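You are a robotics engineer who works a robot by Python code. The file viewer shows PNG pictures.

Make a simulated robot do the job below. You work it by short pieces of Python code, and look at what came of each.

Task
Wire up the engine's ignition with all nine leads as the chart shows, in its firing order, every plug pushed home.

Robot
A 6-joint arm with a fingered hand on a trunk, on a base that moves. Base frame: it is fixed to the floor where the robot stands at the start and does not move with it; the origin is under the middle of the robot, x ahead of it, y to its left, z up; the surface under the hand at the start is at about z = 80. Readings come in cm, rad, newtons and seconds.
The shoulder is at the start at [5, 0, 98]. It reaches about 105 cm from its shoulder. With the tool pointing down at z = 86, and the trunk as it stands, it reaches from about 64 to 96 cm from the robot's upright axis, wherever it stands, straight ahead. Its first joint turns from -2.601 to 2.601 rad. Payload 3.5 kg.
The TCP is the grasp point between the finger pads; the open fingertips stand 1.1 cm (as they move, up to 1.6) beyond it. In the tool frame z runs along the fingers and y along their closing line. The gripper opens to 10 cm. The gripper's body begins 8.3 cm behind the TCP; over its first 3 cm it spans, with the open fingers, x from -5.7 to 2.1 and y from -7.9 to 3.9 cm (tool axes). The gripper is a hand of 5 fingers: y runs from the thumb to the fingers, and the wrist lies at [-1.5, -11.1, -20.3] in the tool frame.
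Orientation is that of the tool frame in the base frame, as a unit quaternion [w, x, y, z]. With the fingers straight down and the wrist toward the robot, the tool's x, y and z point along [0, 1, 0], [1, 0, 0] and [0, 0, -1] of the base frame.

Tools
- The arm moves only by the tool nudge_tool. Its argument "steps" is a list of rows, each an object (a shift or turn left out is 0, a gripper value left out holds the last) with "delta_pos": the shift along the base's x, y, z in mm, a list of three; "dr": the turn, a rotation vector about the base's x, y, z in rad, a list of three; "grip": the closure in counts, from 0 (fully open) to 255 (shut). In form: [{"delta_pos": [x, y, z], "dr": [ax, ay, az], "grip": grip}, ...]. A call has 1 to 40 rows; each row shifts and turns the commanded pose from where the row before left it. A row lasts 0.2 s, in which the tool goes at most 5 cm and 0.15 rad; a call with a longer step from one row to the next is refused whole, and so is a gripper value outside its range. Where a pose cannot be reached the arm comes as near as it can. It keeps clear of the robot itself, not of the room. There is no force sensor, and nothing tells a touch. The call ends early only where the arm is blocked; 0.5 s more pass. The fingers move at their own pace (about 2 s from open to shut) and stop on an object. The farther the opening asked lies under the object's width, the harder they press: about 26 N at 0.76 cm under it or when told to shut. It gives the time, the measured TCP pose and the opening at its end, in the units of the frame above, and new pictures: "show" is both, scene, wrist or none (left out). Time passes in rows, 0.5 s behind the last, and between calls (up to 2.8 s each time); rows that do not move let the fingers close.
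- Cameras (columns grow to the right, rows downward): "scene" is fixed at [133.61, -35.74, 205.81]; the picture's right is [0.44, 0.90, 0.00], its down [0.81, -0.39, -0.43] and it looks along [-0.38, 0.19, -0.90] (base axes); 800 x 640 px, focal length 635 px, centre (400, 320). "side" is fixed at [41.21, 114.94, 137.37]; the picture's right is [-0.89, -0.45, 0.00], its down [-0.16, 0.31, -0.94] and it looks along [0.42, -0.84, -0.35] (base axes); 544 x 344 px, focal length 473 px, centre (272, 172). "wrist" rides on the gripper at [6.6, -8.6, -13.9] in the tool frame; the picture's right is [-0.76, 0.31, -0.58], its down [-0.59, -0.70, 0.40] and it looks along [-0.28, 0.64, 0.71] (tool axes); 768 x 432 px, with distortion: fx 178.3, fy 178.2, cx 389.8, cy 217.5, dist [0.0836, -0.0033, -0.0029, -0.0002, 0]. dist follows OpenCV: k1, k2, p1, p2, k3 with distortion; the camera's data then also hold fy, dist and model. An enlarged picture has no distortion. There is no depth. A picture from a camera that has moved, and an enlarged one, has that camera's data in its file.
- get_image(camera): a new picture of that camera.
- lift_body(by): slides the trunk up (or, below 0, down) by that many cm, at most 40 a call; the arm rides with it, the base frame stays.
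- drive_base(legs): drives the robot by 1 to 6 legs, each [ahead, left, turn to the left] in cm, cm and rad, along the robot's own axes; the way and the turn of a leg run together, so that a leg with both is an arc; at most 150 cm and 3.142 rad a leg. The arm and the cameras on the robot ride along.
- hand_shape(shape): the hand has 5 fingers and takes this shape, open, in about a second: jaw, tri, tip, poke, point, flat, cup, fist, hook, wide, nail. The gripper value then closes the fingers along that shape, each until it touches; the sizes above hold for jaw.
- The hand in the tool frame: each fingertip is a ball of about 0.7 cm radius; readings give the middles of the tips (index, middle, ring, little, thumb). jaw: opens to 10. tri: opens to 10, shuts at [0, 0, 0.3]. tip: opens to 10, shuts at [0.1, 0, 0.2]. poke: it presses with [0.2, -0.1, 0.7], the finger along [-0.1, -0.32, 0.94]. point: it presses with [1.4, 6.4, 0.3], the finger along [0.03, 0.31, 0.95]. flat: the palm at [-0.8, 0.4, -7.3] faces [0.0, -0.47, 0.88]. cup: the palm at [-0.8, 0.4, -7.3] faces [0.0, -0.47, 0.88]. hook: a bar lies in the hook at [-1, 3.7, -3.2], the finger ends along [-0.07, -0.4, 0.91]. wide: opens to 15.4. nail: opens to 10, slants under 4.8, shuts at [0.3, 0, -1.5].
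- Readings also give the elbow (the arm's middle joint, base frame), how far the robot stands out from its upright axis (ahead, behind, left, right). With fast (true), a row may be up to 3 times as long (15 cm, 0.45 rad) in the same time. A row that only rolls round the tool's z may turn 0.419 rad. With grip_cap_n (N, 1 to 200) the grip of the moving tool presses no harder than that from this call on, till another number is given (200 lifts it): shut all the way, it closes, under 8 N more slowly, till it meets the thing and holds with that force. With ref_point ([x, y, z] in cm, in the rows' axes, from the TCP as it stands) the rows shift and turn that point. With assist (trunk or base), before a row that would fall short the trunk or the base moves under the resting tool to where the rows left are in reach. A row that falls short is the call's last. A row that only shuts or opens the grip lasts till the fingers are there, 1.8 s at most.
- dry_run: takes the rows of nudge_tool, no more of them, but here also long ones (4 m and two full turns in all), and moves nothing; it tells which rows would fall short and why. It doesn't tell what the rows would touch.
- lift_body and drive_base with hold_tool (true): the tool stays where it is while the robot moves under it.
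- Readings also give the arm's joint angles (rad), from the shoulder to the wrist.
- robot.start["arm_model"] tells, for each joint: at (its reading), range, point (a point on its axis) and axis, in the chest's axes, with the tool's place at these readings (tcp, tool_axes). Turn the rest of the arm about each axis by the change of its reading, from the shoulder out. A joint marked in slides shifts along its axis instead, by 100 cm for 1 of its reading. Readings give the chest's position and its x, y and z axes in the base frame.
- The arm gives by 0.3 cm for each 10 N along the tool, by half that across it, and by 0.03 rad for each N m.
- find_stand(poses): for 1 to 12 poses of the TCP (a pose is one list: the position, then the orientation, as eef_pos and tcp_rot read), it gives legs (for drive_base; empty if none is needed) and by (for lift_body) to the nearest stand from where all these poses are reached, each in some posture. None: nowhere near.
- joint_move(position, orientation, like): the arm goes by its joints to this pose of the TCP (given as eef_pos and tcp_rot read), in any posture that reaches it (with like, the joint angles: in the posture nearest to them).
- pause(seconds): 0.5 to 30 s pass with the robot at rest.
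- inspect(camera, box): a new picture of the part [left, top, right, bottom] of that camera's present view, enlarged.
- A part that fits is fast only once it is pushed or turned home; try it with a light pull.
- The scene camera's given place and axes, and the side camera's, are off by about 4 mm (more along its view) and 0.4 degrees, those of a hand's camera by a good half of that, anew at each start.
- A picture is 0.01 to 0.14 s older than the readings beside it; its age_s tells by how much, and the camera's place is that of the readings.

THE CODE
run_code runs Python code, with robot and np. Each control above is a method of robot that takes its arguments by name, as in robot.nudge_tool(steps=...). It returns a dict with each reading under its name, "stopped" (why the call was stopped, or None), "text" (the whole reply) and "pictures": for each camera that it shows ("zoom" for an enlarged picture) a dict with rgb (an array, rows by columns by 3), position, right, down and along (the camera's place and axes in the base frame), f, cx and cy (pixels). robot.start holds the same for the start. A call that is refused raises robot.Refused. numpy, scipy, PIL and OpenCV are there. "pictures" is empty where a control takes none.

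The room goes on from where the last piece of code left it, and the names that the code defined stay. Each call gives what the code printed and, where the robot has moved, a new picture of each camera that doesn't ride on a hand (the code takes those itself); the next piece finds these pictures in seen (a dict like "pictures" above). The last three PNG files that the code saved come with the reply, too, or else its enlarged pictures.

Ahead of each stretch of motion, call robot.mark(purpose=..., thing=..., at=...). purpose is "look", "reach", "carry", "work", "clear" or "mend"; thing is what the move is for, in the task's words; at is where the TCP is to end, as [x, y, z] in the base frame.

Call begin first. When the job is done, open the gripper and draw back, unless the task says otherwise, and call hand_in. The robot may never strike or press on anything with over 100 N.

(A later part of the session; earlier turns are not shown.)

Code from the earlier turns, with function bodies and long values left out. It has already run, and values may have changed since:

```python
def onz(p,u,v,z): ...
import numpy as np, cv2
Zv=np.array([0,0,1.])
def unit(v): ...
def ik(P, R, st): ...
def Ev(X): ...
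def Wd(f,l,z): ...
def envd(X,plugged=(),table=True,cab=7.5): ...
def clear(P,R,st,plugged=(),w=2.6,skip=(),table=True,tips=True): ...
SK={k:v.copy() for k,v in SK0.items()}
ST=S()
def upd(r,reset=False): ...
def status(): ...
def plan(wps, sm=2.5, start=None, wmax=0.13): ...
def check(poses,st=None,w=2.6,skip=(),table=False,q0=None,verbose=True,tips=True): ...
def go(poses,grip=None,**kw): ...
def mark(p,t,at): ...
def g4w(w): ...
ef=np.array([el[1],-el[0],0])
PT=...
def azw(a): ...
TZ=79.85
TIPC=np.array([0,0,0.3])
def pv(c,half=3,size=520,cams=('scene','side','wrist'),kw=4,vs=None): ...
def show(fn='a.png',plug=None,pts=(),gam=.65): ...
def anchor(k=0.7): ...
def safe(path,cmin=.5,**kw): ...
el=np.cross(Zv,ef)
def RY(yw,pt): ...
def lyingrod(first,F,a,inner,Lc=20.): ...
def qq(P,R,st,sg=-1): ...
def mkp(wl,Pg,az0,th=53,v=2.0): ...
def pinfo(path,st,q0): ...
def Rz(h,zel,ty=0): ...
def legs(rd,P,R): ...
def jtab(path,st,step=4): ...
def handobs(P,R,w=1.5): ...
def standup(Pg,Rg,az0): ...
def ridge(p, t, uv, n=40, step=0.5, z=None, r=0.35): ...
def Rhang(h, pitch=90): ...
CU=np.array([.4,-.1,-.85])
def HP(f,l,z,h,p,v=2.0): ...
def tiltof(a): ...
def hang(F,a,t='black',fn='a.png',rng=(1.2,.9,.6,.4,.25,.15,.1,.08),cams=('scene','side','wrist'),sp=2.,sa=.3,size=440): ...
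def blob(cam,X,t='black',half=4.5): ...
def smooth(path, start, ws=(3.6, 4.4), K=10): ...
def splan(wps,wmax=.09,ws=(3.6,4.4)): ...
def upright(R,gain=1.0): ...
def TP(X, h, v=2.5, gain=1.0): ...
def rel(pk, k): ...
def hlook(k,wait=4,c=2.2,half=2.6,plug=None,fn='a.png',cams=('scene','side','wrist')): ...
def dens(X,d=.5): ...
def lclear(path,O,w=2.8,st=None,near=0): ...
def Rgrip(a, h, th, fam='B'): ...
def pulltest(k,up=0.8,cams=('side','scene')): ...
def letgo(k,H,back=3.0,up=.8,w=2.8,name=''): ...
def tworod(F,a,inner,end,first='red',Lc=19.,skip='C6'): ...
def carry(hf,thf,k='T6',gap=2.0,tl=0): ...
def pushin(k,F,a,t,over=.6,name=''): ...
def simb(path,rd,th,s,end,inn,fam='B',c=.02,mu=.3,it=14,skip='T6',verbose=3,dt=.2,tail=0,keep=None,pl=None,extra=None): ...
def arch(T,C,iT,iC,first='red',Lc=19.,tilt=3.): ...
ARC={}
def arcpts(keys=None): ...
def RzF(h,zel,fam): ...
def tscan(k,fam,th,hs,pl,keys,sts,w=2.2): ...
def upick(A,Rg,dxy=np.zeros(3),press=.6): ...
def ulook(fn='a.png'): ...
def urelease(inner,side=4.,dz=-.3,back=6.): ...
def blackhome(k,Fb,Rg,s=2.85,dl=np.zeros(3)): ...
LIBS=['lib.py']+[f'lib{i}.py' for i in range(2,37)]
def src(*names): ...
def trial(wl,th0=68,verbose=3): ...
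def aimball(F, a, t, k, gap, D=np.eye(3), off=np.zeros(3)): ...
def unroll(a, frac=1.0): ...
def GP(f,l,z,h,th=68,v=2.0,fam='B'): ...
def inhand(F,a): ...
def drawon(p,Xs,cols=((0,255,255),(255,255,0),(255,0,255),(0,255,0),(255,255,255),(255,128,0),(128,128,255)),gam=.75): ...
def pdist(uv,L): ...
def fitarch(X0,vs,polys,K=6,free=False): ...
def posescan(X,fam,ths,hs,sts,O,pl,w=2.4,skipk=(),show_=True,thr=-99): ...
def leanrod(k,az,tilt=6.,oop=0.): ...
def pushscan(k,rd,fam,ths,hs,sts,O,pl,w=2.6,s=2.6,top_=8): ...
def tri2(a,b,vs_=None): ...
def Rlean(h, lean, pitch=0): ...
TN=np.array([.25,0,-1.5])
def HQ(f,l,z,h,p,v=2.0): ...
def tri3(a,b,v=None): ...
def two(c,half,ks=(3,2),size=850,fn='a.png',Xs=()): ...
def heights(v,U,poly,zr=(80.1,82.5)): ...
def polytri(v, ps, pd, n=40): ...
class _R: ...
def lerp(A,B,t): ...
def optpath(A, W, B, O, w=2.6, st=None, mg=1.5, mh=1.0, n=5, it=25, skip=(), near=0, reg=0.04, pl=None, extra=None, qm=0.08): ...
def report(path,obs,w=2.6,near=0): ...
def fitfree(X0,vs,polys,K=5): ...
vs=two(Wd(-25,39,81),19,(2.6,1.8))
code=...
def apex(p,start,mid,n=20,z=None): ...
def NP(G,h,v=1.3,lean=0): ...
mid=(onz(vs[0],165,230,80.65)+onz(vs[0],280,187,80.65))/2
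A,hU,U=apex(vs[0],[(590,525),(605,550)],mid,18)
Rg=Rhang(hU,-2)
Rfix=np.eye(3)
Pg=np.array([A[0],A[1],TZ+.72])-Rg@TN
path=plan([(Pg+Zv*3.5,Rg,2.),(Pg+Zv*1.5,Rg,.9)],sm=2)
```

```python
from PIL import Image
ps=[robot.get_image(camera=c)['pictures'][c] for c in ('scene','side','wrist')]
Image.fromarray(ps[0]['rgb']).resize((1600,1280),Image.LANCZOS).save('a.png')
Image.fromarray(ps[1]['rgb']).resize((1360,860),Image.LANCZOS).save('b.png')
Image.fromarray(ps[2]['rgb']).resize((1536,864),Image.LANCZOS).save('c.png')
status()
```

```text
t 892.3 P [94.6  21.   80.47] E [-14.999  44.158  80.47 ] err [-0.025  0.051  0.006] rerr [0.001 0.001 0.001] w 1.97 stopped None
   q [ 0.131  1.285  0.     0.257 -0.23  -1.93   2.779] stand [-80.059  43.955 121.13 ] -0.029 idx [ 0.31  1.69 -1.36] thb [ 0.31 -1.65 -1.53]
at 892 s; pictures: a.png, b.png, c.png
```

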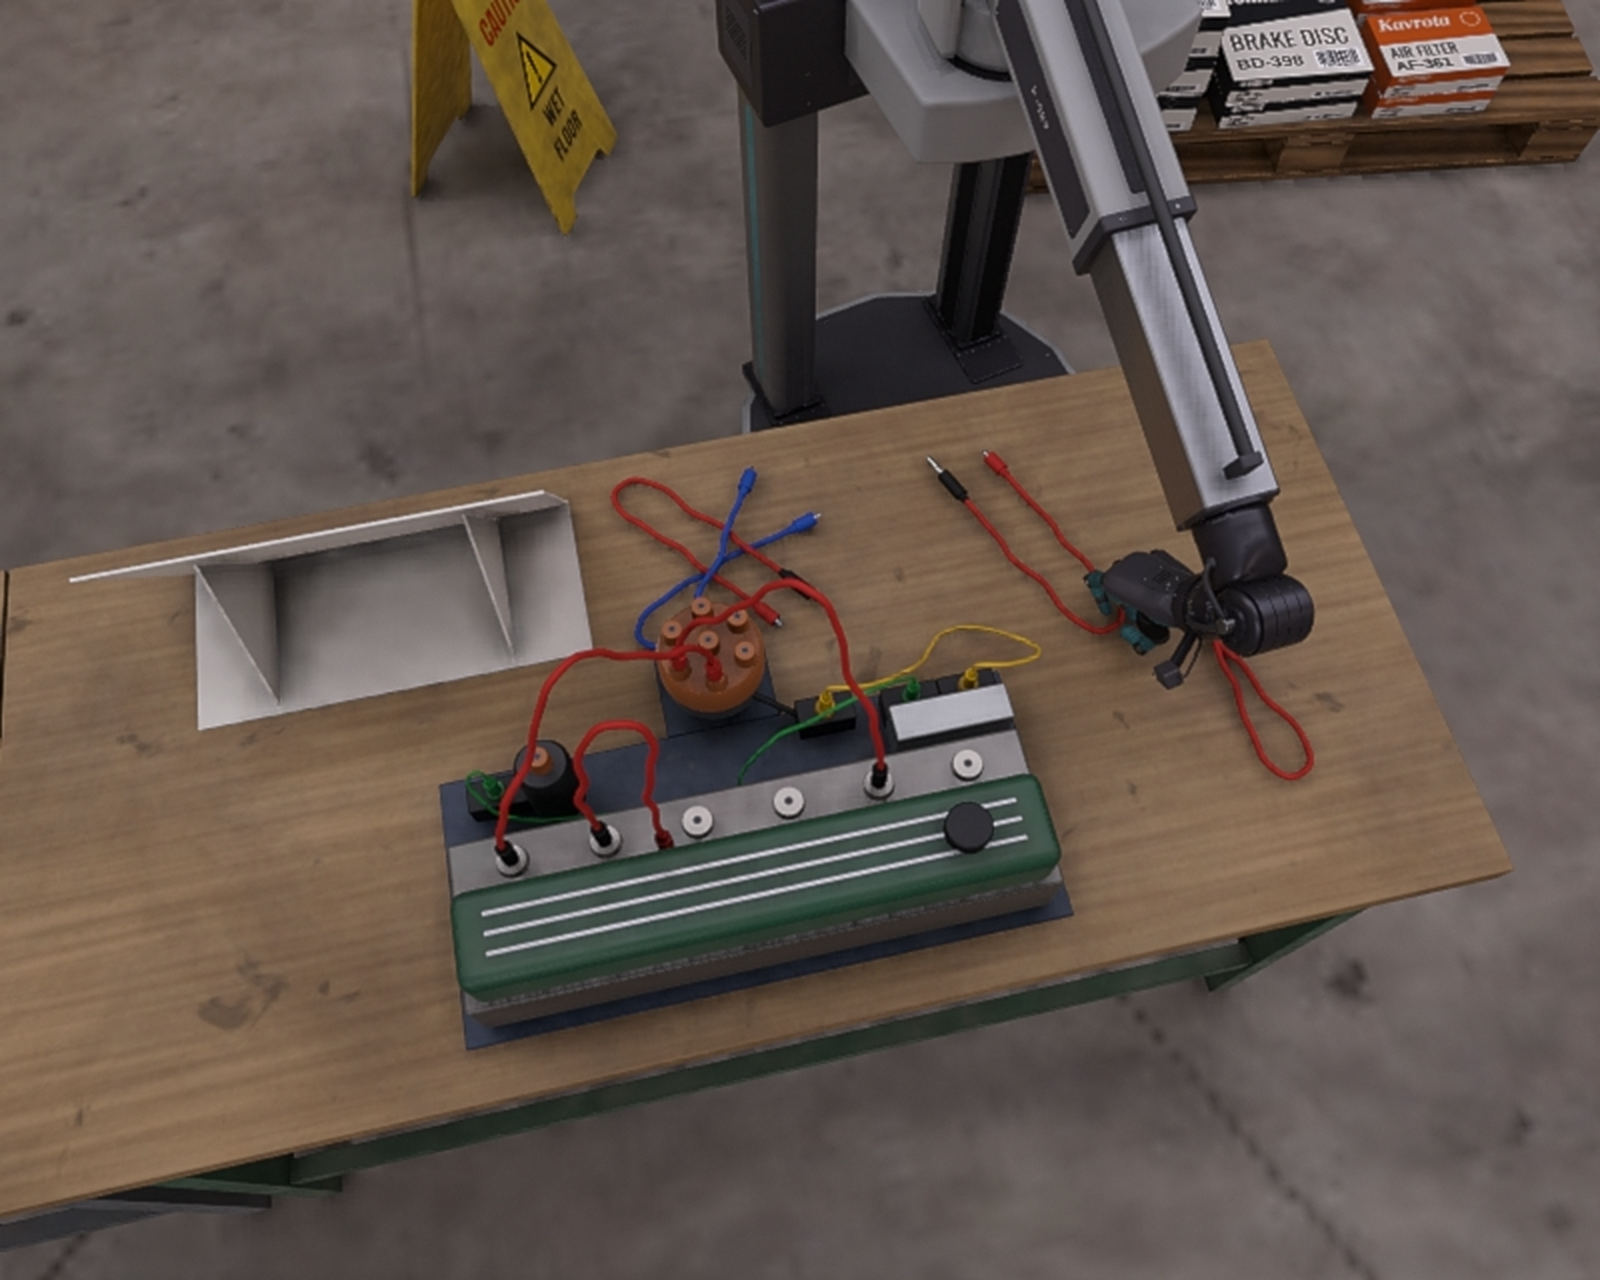

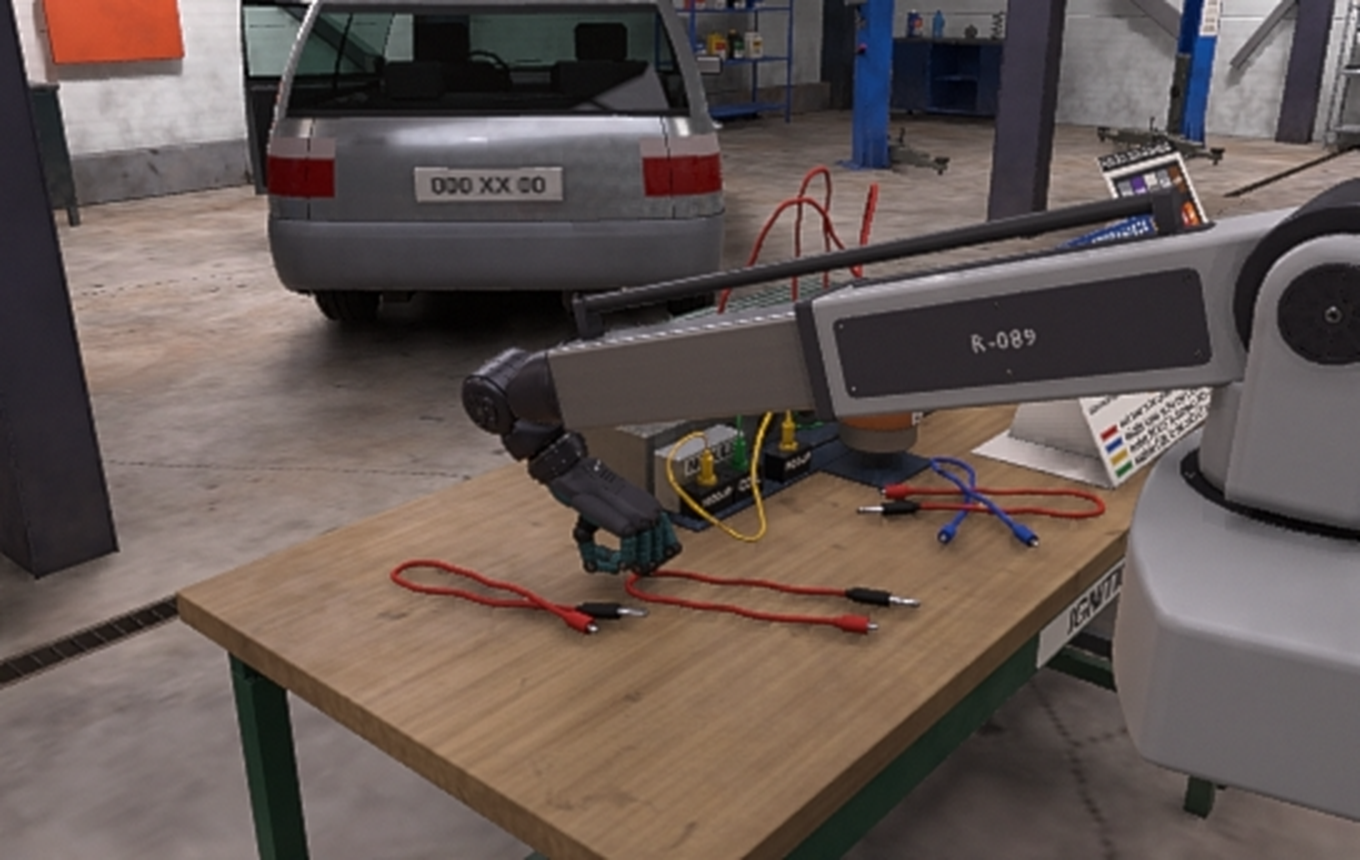

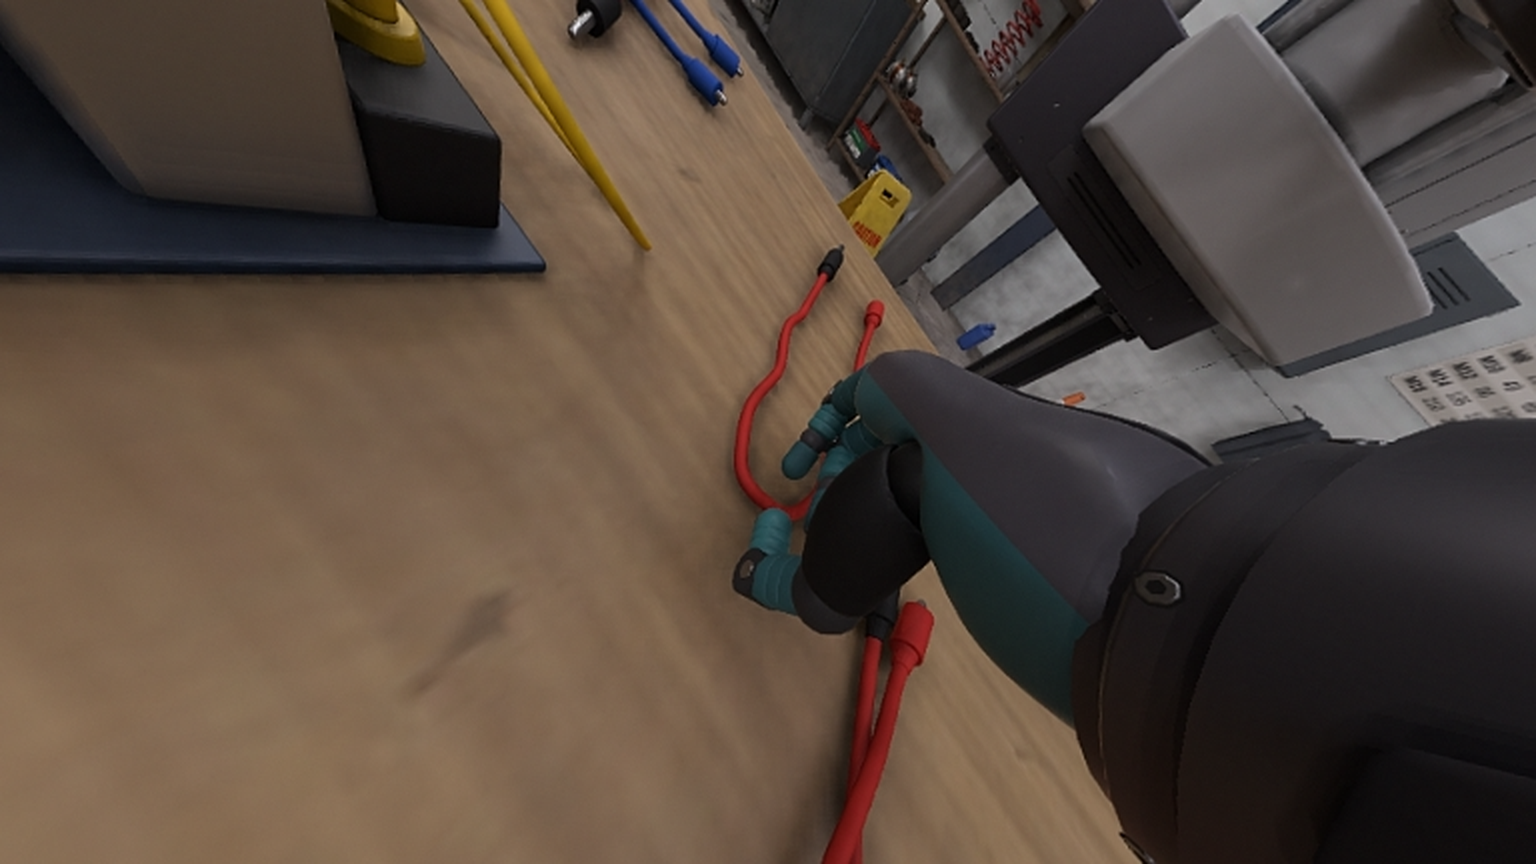

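```python
src('check','clear','lclear','report','wpath','armpts','qmargin','envd')
import subprocess
print(subprocess.run("grep -n 'def shut\\|def tipoff\\|def TC_\\|TC_=\\|def posescan\\|shut=' lib*.py | head",shell=True,capture_output=True,text=True).stdout)
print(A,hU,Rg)
```

```text
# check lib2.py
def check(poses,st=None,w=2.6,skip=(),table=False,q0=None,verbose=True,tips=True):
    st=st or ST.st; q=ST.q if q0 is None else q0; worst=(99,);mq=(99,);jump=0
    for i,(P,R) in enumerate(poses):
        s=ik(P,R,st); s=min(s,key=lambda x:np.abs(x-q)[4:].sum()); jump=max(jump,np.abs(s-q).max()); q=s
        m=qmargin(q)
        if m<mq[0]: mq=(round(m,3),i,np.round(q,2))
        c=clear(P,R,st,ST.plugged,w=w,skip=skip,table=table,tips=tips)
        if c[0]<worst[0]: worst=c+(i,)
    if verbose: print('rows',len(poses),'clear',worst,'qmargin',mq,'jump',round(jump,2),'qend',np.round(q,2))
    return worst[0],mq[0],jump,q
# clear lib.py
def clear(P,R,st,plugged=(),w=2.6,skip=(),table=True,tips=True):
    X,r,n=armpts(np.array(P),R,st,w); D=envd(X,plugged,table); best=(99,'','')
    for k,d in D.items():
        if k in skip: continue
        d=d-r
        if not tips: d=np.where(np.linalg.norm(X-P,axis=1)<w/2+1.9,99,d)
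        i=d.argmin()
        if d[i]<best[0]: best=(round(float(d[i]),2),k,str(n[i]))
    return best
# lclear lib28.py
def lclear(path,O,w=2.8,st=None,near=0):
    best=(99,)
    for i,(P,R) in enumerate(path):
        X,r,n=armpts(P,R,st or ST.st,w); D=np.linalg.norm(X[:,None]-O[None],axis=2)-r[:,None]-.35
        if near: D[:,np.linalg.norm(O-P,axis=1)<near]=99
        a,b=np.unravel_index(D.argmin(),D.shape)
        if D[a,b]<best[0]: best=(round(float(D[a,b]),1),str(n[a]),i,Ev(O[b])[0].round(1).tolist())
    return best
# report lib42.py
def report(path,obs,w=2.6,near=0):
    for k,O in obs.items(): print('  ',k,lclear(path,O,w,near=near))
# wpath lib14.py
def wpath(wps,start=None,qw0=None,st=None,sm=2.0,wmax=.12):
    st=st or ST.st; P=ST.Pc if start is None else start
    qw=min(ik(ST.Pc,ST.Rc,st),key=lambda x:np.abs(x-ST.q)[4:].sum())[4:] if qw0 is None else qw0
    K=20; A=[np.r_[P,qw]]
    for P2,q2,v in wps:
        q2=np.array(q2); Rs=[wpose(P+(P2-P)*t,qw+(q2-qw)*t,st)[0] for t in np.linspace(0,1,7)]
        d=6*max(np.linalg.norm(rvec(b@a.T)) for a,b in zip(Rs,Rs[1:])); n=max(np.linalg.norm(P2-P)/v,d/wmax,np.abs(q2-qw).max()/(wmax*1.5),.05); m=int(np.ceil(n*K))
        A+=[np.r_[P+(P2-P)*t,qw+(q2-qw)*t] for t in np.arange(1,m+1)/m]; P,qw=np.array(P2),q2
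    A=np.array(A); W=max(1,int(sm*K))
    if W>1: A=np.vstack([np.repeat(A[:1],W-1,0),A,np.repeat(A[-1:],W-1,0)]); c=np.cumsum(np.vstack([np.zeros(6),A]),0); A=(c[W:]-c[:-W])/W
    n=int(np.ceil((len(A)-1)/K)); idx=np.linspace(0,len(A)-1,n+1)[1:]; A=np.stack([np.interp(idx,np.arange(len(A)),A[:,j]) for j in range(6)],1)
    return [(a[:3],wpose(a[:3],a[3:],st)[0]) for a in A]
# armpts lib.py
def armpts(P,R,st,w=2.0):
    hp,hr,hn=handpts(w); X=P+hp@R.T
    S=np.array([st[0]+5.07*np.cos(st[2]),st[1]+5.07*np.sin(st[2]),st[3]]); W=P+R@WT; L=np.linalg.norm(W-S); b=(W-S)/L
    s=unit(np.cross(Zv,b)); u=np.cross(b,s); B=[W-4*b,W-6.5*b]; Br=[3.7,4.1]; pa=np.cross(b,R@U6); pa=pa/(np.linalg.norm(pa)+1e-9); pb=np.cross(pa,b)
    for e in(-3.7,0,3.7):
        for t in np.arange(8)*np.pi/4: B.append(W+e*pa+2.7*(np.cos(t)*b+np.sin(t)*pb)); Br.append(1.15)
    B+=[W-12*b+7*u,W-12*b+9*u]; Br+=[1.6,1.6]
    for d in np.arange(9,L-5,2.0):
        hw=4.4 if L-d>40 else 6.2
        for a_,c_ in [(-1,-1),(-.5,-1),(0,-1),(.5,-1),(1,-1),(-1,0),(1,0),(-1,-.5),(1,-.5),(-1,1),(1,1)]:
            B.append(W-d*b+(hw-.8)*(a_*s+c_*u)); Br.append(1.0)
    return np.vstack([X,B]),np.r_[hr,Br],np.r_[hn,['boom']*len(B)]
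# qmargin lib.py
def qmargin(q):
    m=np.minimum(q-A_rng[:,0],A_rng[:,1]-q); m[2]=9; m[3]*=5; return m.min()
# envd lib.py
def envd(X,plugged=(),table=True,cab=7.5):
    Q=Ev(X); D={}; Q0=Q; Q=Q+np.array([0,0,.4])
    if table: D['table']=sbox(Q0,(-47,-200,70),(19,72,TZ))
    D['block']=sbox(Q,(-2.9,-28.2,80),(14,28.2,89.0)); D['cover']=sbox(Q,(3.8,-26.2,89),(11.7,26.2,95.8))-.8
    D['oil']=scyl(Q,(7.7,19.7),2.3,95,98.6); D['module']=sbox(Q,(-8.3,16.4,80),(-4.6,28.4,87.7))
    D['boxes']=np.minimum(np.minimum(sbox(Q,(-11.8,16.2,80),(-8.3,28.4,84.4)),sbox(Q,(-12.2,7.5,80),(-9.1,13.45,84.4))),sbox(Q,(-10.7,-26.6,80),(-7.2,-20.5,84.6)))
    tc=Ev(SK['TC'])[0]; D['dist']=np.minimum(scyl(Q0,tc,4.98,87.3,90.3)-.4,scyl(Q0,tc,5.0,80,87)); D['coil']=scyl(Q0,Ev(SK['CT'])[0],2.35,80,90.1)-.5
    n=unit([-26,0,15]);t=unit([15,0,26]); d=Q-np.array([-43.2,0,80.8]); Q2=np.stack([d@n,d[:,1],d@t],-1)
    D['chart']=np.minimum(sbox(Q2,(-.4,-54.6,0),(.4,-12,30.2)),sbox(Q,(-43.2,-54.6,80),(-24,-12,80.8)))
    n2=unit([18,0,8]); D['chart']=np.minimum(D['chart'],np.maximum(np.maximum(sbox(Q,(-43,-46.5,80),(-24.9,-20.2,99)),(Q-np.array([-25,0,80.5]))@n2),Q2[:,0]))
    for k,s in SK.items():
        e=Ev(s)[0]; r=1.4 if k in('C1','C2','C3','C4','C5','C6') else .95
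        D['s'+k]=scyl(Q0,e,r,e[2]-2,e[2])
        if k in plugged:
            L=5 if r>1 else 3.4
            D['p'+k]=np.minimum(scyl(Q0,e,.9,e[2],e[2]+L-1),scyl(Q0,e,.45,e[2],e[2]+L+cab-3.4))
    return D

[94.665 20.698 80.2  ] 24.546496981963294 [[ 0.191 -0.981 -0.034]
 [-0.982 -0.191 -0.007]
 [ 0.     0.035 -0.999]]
at 892 s; pictures: none, as the robot has not moved
```

```python
print(subprocess.run("grep -n -A4 'shut' lib1*.py lib2.py lib3.py lib4.py lib5.py lib6.py lib7.py | head -40",shell=True,capture_output=True,text=True).stdout)
import inspect
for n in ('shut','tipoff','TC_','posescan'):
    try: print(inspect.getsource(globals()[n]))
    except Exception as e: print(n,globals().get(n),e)
mid=ST.tips[[0,4]].mean(0); Pg=np.array([A[0],A[1],TZ+.6])-Rg@mid
wp=[HQ(-15.2,43.8,83.5,hU,5,1.0),HQ(-16.5,43.2,89,hU,20,1.5),HQ(-18,42.5,95,hU,38,1.8),HQ(-18,42.5,101,hU,60,1.8),HQ(-16,43,106,hU,80,1.8),HQ(-13,43,111,hU,90,1.8)]
path=smooth(plan(wp,sm=0,wmax=.09,start=(Pg,Rg)),(Pg,Rg),(3.6,4.4))
check(path,w=1,table=True,tips=False); report(path,{'y':dens(ARC['y']),'2':arcpts(['2'])})
for P,R in path[::3]: print(Ev(P)[0].round(1),min(ik(P,R,ST.st),key=lambda x:abs(x[5]+1.5))[3:].round(2))
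```

```text
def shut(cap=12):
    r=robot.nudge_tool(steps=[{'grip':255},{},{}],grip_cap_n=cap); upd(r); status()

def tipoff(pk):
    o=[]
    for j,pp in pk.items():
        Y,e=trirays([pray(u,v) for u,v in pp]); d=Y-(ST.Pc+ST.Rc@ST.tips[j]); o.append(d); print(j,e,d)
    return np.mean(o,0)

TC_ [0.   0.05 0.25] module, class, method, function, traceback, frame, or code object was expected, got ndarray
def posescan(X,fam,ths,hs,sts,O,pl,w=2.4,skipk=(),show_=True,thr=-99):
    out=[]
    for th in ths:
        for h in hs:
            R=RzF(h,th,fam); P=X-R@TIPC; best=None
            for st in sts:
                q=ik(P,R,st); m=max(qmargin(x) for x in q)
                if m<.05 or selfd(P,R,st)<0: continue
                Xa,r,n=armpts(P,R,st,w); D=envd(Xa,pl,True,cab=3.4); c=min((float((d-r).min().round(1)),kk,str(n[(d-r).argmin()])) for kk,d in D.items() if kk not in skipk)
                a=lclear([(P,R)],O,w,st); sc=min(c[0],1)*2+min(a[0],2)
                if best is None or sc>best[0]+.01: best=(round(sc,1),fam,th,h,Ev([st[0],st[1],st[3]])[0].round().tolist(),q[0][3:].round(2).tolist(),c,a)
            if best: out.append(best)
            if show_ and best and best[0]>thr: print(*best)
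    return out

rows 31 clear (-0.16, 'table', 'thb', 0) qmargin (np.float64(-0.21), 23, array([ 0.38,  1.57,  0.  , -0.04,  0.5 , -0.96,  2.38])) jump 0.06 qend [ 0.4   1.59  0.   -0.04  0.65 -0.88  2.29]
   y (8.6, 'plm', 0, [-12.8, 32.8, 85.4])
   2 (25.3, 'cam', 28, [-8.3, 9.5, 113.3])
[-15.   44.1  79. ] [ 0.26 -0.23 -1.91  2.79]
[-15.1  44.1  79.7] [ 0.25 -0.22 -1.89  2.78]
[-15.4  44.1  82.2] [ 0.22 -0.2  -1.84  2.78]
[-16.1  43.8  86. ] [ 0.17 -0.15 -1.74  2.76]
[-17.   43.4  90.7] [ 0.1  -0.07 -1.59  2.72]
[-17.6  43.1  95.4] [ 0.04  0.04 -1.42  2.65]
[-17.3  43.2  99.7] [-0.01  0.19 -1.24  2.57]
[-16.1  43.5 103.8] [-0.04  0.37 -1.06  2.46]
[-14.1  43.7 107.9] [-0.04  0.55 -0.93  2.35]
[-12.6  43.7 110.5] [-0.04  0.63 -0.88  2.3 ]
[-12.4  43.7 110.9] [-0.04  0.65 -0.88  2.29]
at 892 s; pictures: none, as the robot has not moved
```

```python
wp=[HQ(-15.0,43.8,83.5,hU,5,1.0),HQ(-15.5,43.6,89,hU,20,1.5),HQ(-15,43.6,95,hU,36,1.8),HQ(-12.5,44,101,hU,55,1.8),HQ(-9.5,44,106.5,hU,76,1.8),HQ(-7,43.5,112,hU,90,1.8)]
path=smooth(plan(wp,sm=0,wmax=.09,start=(Pg,Rg)),(Pg,Rg),(3.6,4.4))
c=check(path,w=1,table=True,tips=False)
if c[1]>.03:
    mark('reach','bend of the red lead for cylinder 4',Pg)
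    upick(A,Rg); ulook('a.png')
```

```text
rows 31 clear (-0.16, 'table', 'thb', 0) qmargin (np.float64(0.102), 0, array([ 0.13,  1.26,  0.  ,  0.26, -0.23, -1.91,  2.79])) jump 0.06 qend [ 0.36  1.61  0.    0.02  0.61 -0.87  2.34]
t 893.6 P [94.61 21.03 79.37] E [-14.997  44.189  79.37 ] err [0.034 0.033 0.365] rerr [-0.002 -0.004  0.   ] w 1.97 stopped None
   q [ 0.129  1.269  0.     0.258 -0.232 -1.908  2.787] stand [-80.108  43.944 121.15 ] -0.029 idx [ 0.3   1.67 -1.56] thb [ 0.29 -1.67 -1.61]
[80.983 80.927]
t 894.7 P [94.61 21.03 79.3 ] E [-14.997  44.189  79.3  ] err [0.034 0.033 0.295] rerr [-0.    -0.005  0.   ] w 0.36 stopped None
   q [ 0.129  1.269  0.     0.258 -0.23  -1.906  2.787] stand [-80.1    43.956 121.14 ] -0.029 idx [ 0.44  0.9  -1.58] thb [ 0.29 -1.02 -1.6 ]
at 895 s; pictures: scene, side, a.png
```

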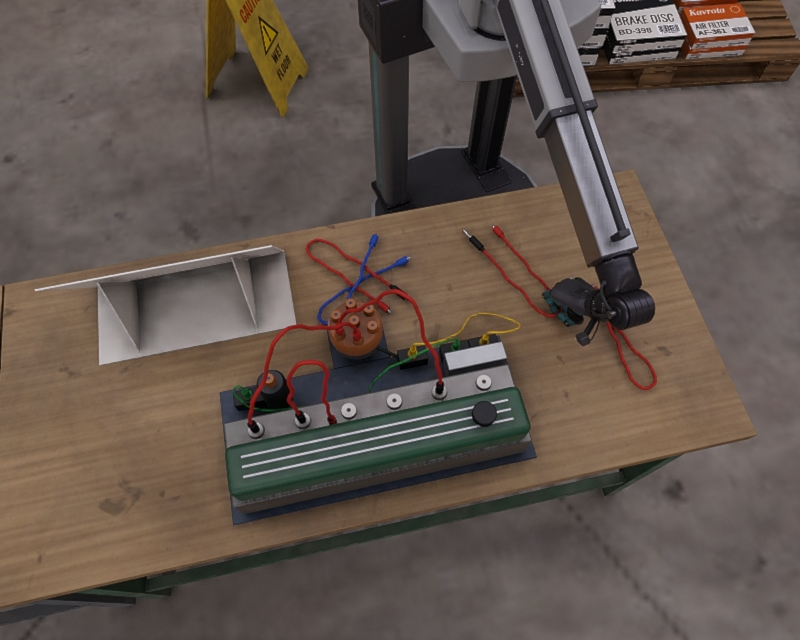

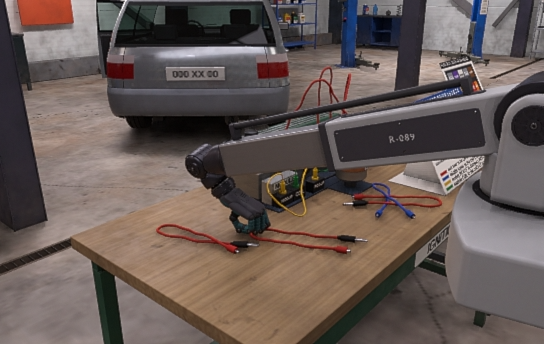

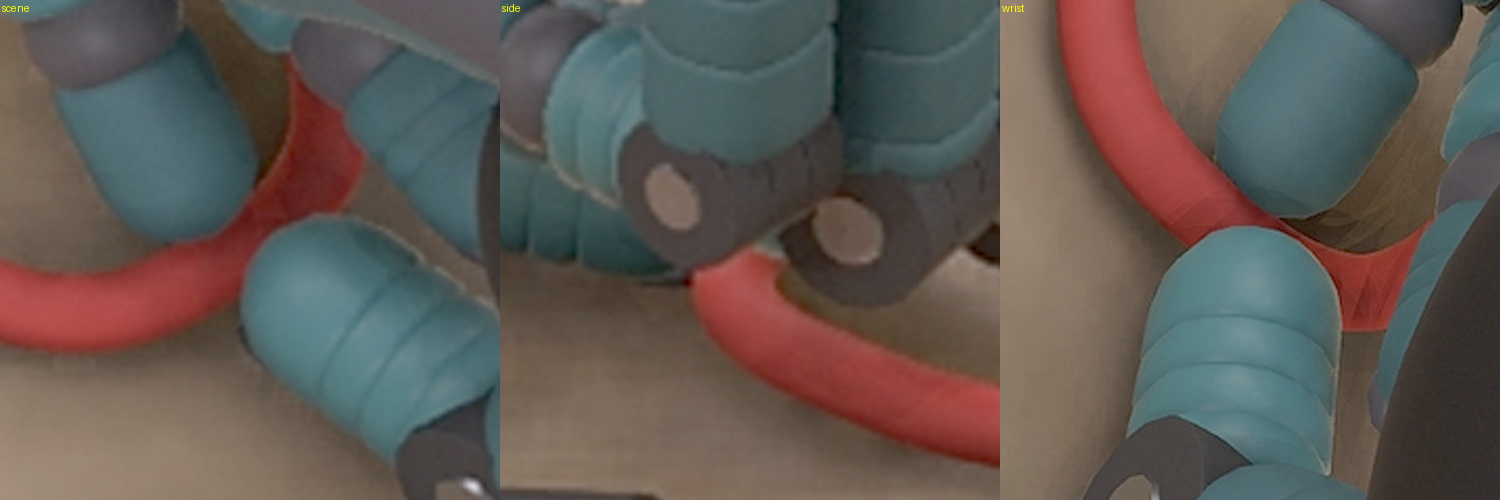

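```python
path=splan(wp)
mark('carry','red lead for cylinder 4',path[-1][0])
go(path); upd(robot.pause(seconds=2)); 
c=ST.P+ST.R@CU-Zv*14; vs=two(c,19,ks=(2,1)); print(ST.w)
```

```text
t 902.0 P [103.12  19.12 111.87] E [ -6.276  44.324 111.87 ] err [ 0.139  0.077 -0.03 ] rerr [ 0.    -0.004 -0.004] w 0.1 stopped None
   q [ 0.361  1.606  0.     0.023  0.613 -0.867  2.34 ] stand [-80.093  43.926 121.13 ] -0.029 idx [ 0.46  0.8  -1.44] thb [ 0.29 -0.91 -1.61]
0.1
at 905 s; pictures: scene, side, a.png
```

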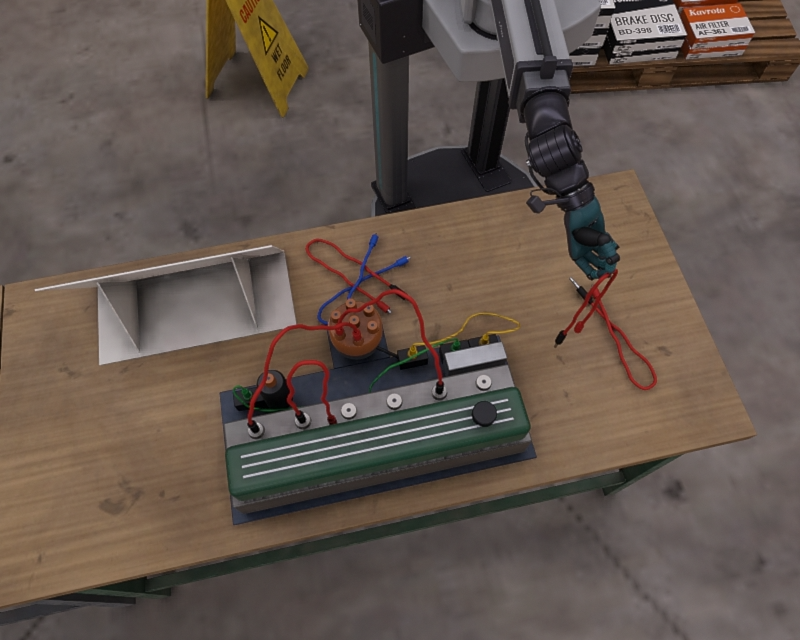

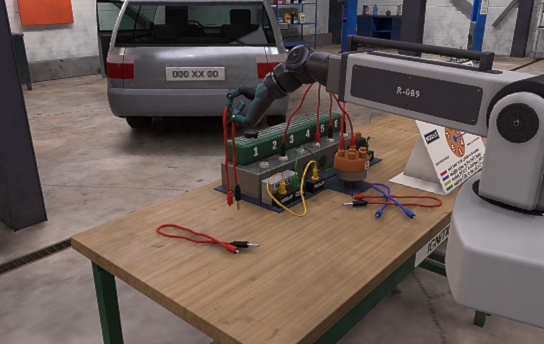

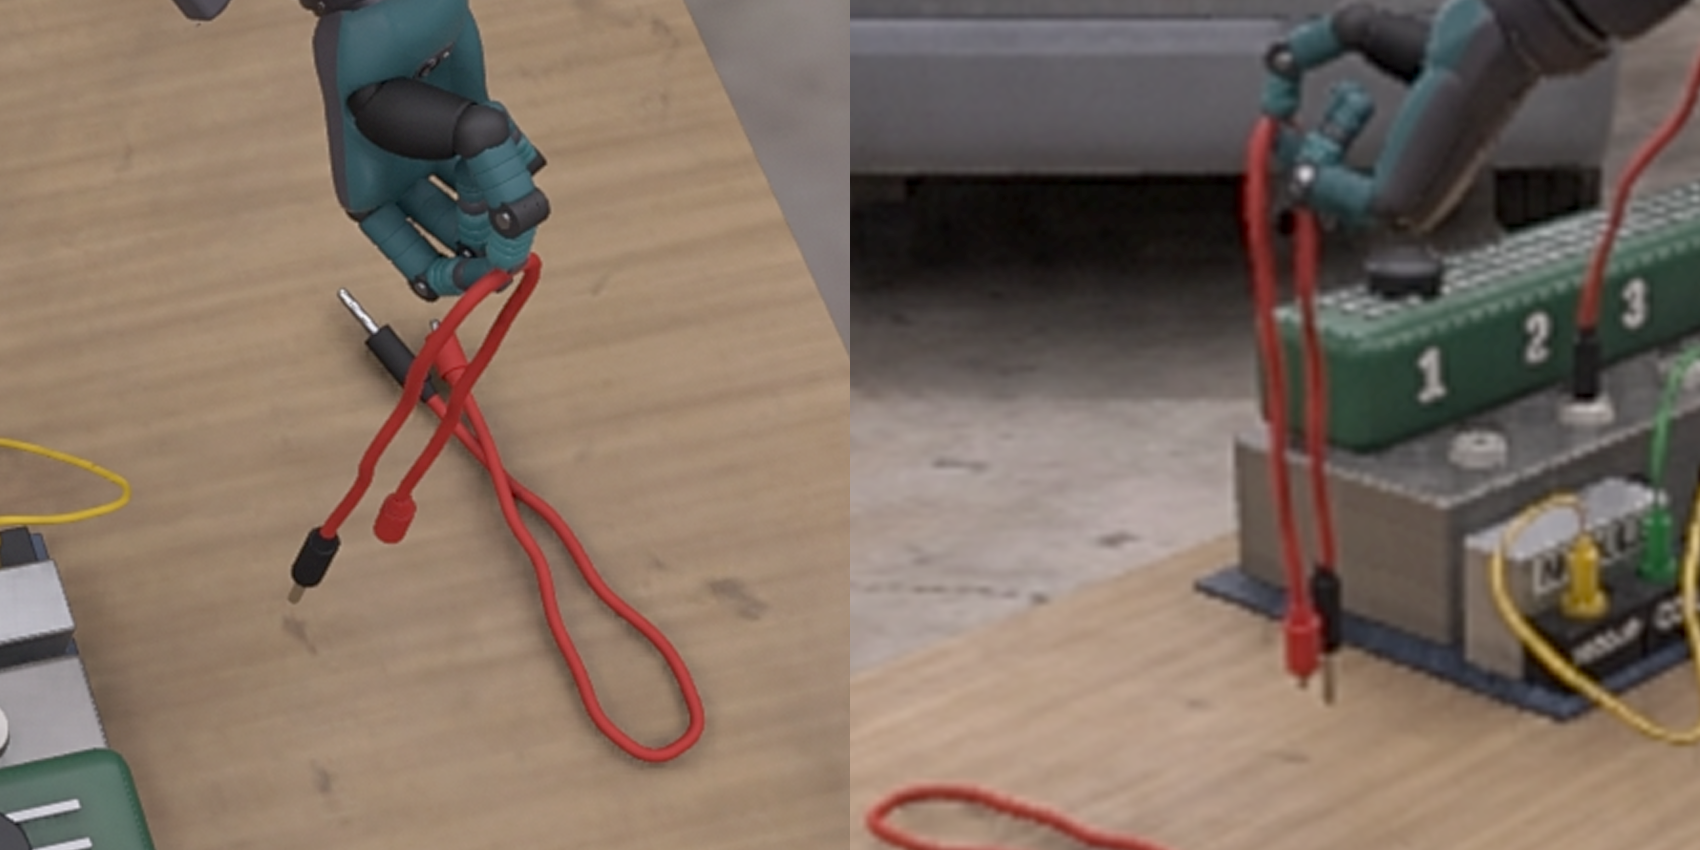

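```python
ulook('a.png')
Fb=tri3(vs,[(313,585),(1328-850,648)]) if False else None
src('tri3')
F0=ST.P+ST.R@np.array([2.8,25.9,-1.6]); print(Ev(F0))
F,a=hang(F0,-Zv,'black',fn='b.png',rng=(2,1.5,1.2,.9,.6,.4,.25,.15,.1,.08))
```

```text
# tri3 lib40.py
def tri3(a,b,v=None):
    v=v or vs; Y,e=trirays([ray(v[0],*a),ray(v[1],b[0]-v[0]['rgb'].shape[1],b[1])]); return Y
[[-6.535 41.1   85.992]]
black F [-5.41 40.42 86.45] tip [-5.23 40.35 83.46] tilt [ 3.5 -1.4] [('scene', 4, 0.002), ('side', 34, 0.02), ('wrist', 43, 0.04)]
at 910 s; pictures: a.png, b.png
```

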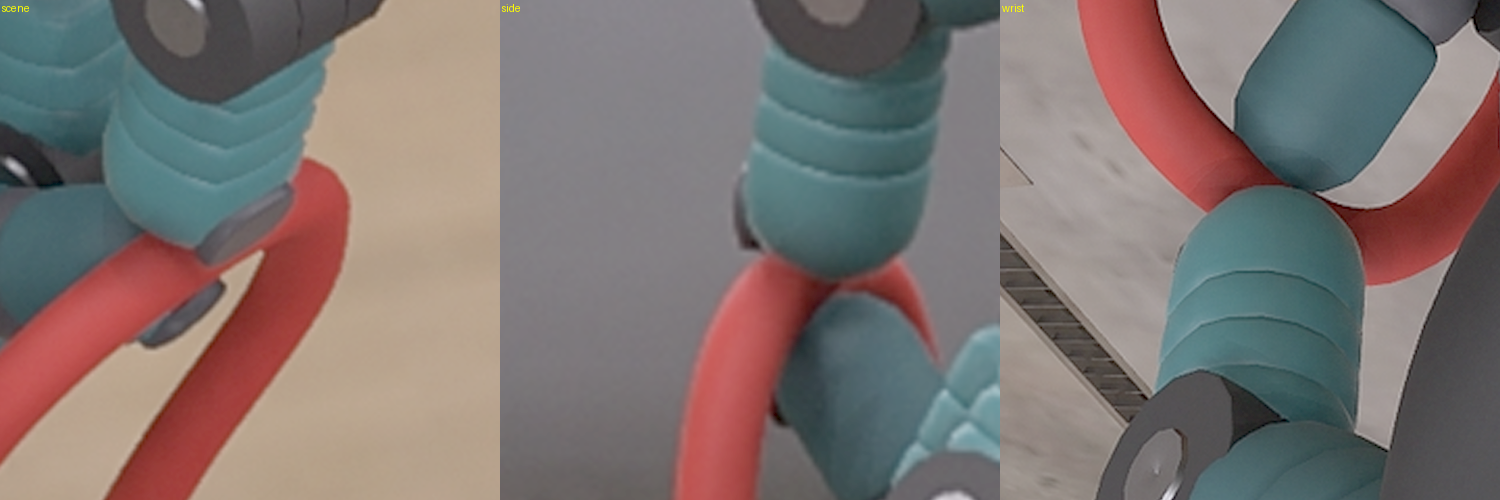

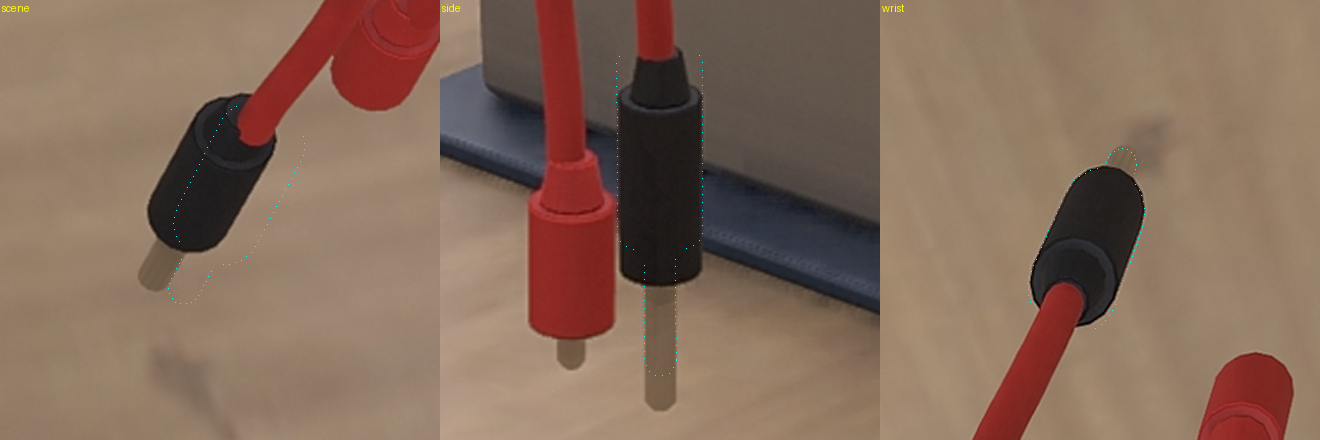

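```python
Fw=Wd(-5.6,40.0,85.8); ST.Ft=ST.Rc.T@(Fw-ST.Pc); ST.at=ST.Rc.T@-Zv; ST.t='black'; print(ST.Ft,ST.at)
print(Ev(ARC['5']).round(1).tolist())
Oall=arcpts(['6','2','5'])
for h in (-5,0,5,10,15,20):
    P,R,_=TP(SK['C4']+Zv*.0,h)
    print(h,[q[3:].round(2).tolist() for q in ik(P,R,ST.st) if q[5]<0],clear(P,R,ST.st,ST.plugged),lclear([(P,R)],Oall,1.0))
```

```text
[ 4.165 26.1   -1.031] [-0.  1. -0.]
[[-0.0, -13.2, 89.9], [-0.0, -13.2, 94.4], [-0.0, -13.3, 96.6], [0.0, -13.4, 98.8], [0.0, -13.3, 101.0], [0.0, -13.2, 103.2], [-0.1, -13.0, 105.3], [-0.2, -12.7, 107.5], [-0.3, -12.2, 109.6], [-0.5, -11.7, 111.7], [-0.7, -11.2, 113.8], [-0.8, -10.3, 114.7], [-0.7, -9.0, 115.0], [-0.4, -7.8, 114.7], [-0.1, -6.8, 113.9], [0.3, -6.4, 112.8], [0.6, -6.8, 110.7], [1.0, -7.1, 108.6], [1.3, -7.4, 106.5], [1.6, -7.6, 104.3], [1.7, -7.7, 102.1], [1.8, -7.8, 99.9], [1.8, -7.8, 97.6], [1.7, -7.8, 95.4], [1.6, -7.7, 93.2], [1.5, -7.7, 89.9], [1.5, -7.4, 89.0]]
-5 [[0.23, 0.55, -0.93, 2.43]] (15.86, 'pT6', 'plm') (4.0, 'plm', 0, [-9.9, 7.8, 113.9])
0 [[0.23, 0.63, -0.99, 2.32]] (15.74, 'pT6', 'plm') (3.9, 'plm', 0, [-10.1, 7.3, 113.9])
5 [[0.24, 0.7, -1.06, 2.22]] (15.58, 'pT6', 'plm') (4.0, 'plm', 0, [-10.6, 6.5, 113.6])
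10 [[0.25, 0.75, -1.13, 2.13]] (15.47, 'pT6', 'plm') (4.2, 'plm', 0, [-10.6, 6.5, 113.6])
15 [[0.26, 0.8, -1.2, 2.04]] (15.4, 'pT6', 'plm') (4.6, 'plm', 0, [-10.8, 6.2, 113.3])
20 [[0.27, 0.84, -1.27, 1.97]] (15.39, 'pT6', 'plm') (5.1, 'plm', 0, [-11.0, 5.8, 113.0])
at 910 s; pictures: none, as the robot has not moved
```

```python
h4=6
wp=[TP(Wd(-1,39,95),22,2.4),TP(Wd(5,31,102),18,2.6),TP(Wd(6,16,102),12,2.6),TP(Wd(5,2,101.5),h4,2.4),TP(Wd(1.0,-3.6,100),h4,1.8),TP(Wd(0.0,-3.9,97),h4,1.4),TP(SK['C4']+Zv*2.6+el*.2,h4,1.2)]
path=splan(wp)
ok=safe(path,1,w=.5); report(path,{'arch':Oall},w=.5)
# the hanging legs against the fitted leads and the cover
def legclear(path,O,offs=(0,-5.3)):
    best=(99,)
    for i,(P,R) in enumerate(path):
        for o in offs:
            T=P+R@(ST.Ft+[o,0,0])-Zv*(3 if o==0 else 1); X=T+np.outer(np.arange(0,26,.5),Zv)
            D=np.linalg.norm(X[:,None]-O[None],axis=2); a_,b_=np.unravel_index(D.argmin(),D.shape)
            if D[a_,b_]<best[0]: best=(round(float(D[a_,b_]),1),o,i,Ev(O[b_])[0].round(1).tolist())
    e=min((float(d.min().round(1)),k,i) for i,(P,R) in enumerate(path) for o in offs for k,d in envd((P+R@(ST.Ft+[o,0,0]))[None]+np.outer([-3 if o==0 else -1,0,2],Zv),ST.plugged).items() if k in('cover','oil','block','module'))
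    return best,e
print(legclear(path,Oall),ok)
```

```text
rows 40 clear (18.04, 'pT6', 'plm', 39) qmargin (np.float64(0.116), 0, array([ 0.36,  1.61,  0.  ,  0.02,  0.61, -0.87,  2.34])) jump 0.04 qend [ 0.9   1.73  0.    0.25  0.69 -1.1   2.23]
   self 6.55
   arch (6.0, 'plm', 39, [-10.6, 6.5, 113.6])
((2.2, 0, 38, [0.3, -6.4, 112.9]), (2.9, 'cover', 32)) True
at 910 s; pictures: scene, side
```

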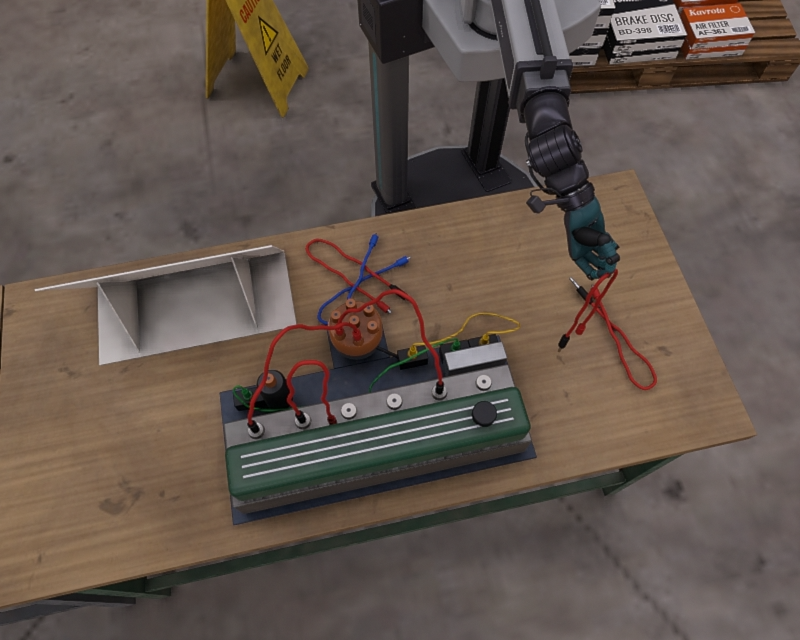

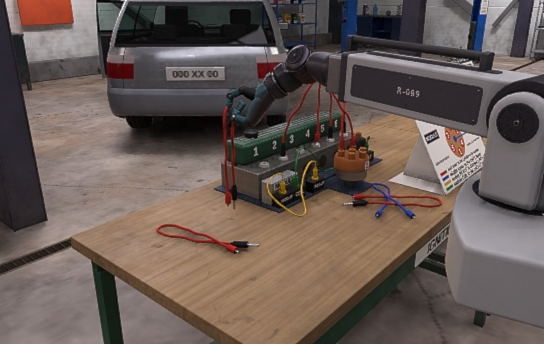

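```python
mark('carry','black plug of the lead for cylinder 4',path[-1][0])
go(path); hlook('C4',6,c=2.6,half=3.2)
```

```text
t 918.9 P [ 99.56 -25.44 121.57] E [  0.692   0.169 121.57 ] err [ 0.129  0.076 -0.035] rerr [ 0.003 -0.001 -0.004] w 0.1 stopped None
   q [ 0.892  1.731  0.     0.244  0.691 -1.094  2.236] stand [-79.925  43.741 121.01 ] -0.029 idx [ 0.46  0.8  -1.44] thb [ 0.29 -0.91 -1.61]
at 925 s; pictures: scene, side, a.png
```

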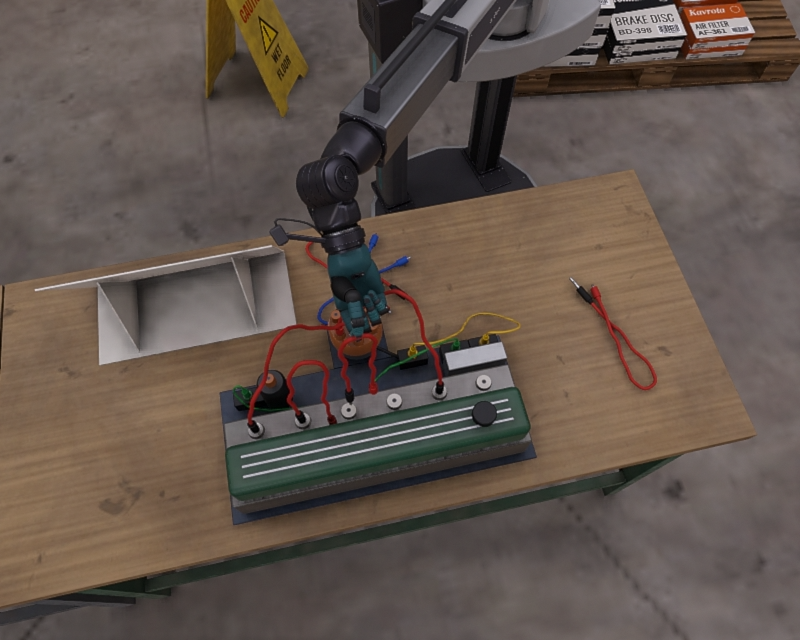

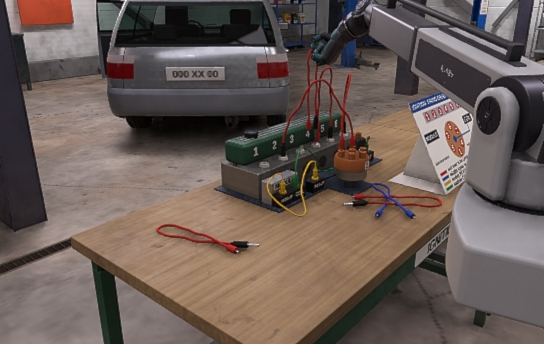

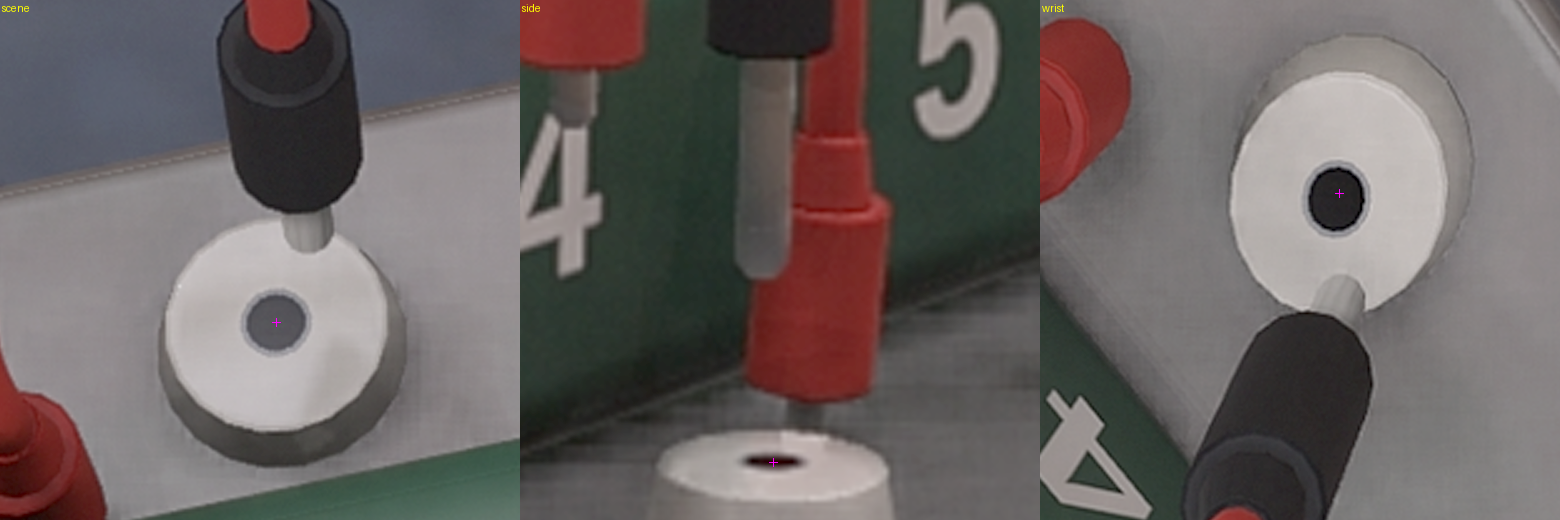

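```python
Y=rel([((308,231),(276,322)),((762,253),(773,462)),((1340,298),(1336,199))],'C4')
hlook('C4',2.7,c=2.6,half=3.2)
```

```text
rel f,l,z [-0.19  0.63  2.82] resid [0.03, 0.03, 0.05]
at 928 s; pictures: scene, side, a.png
```

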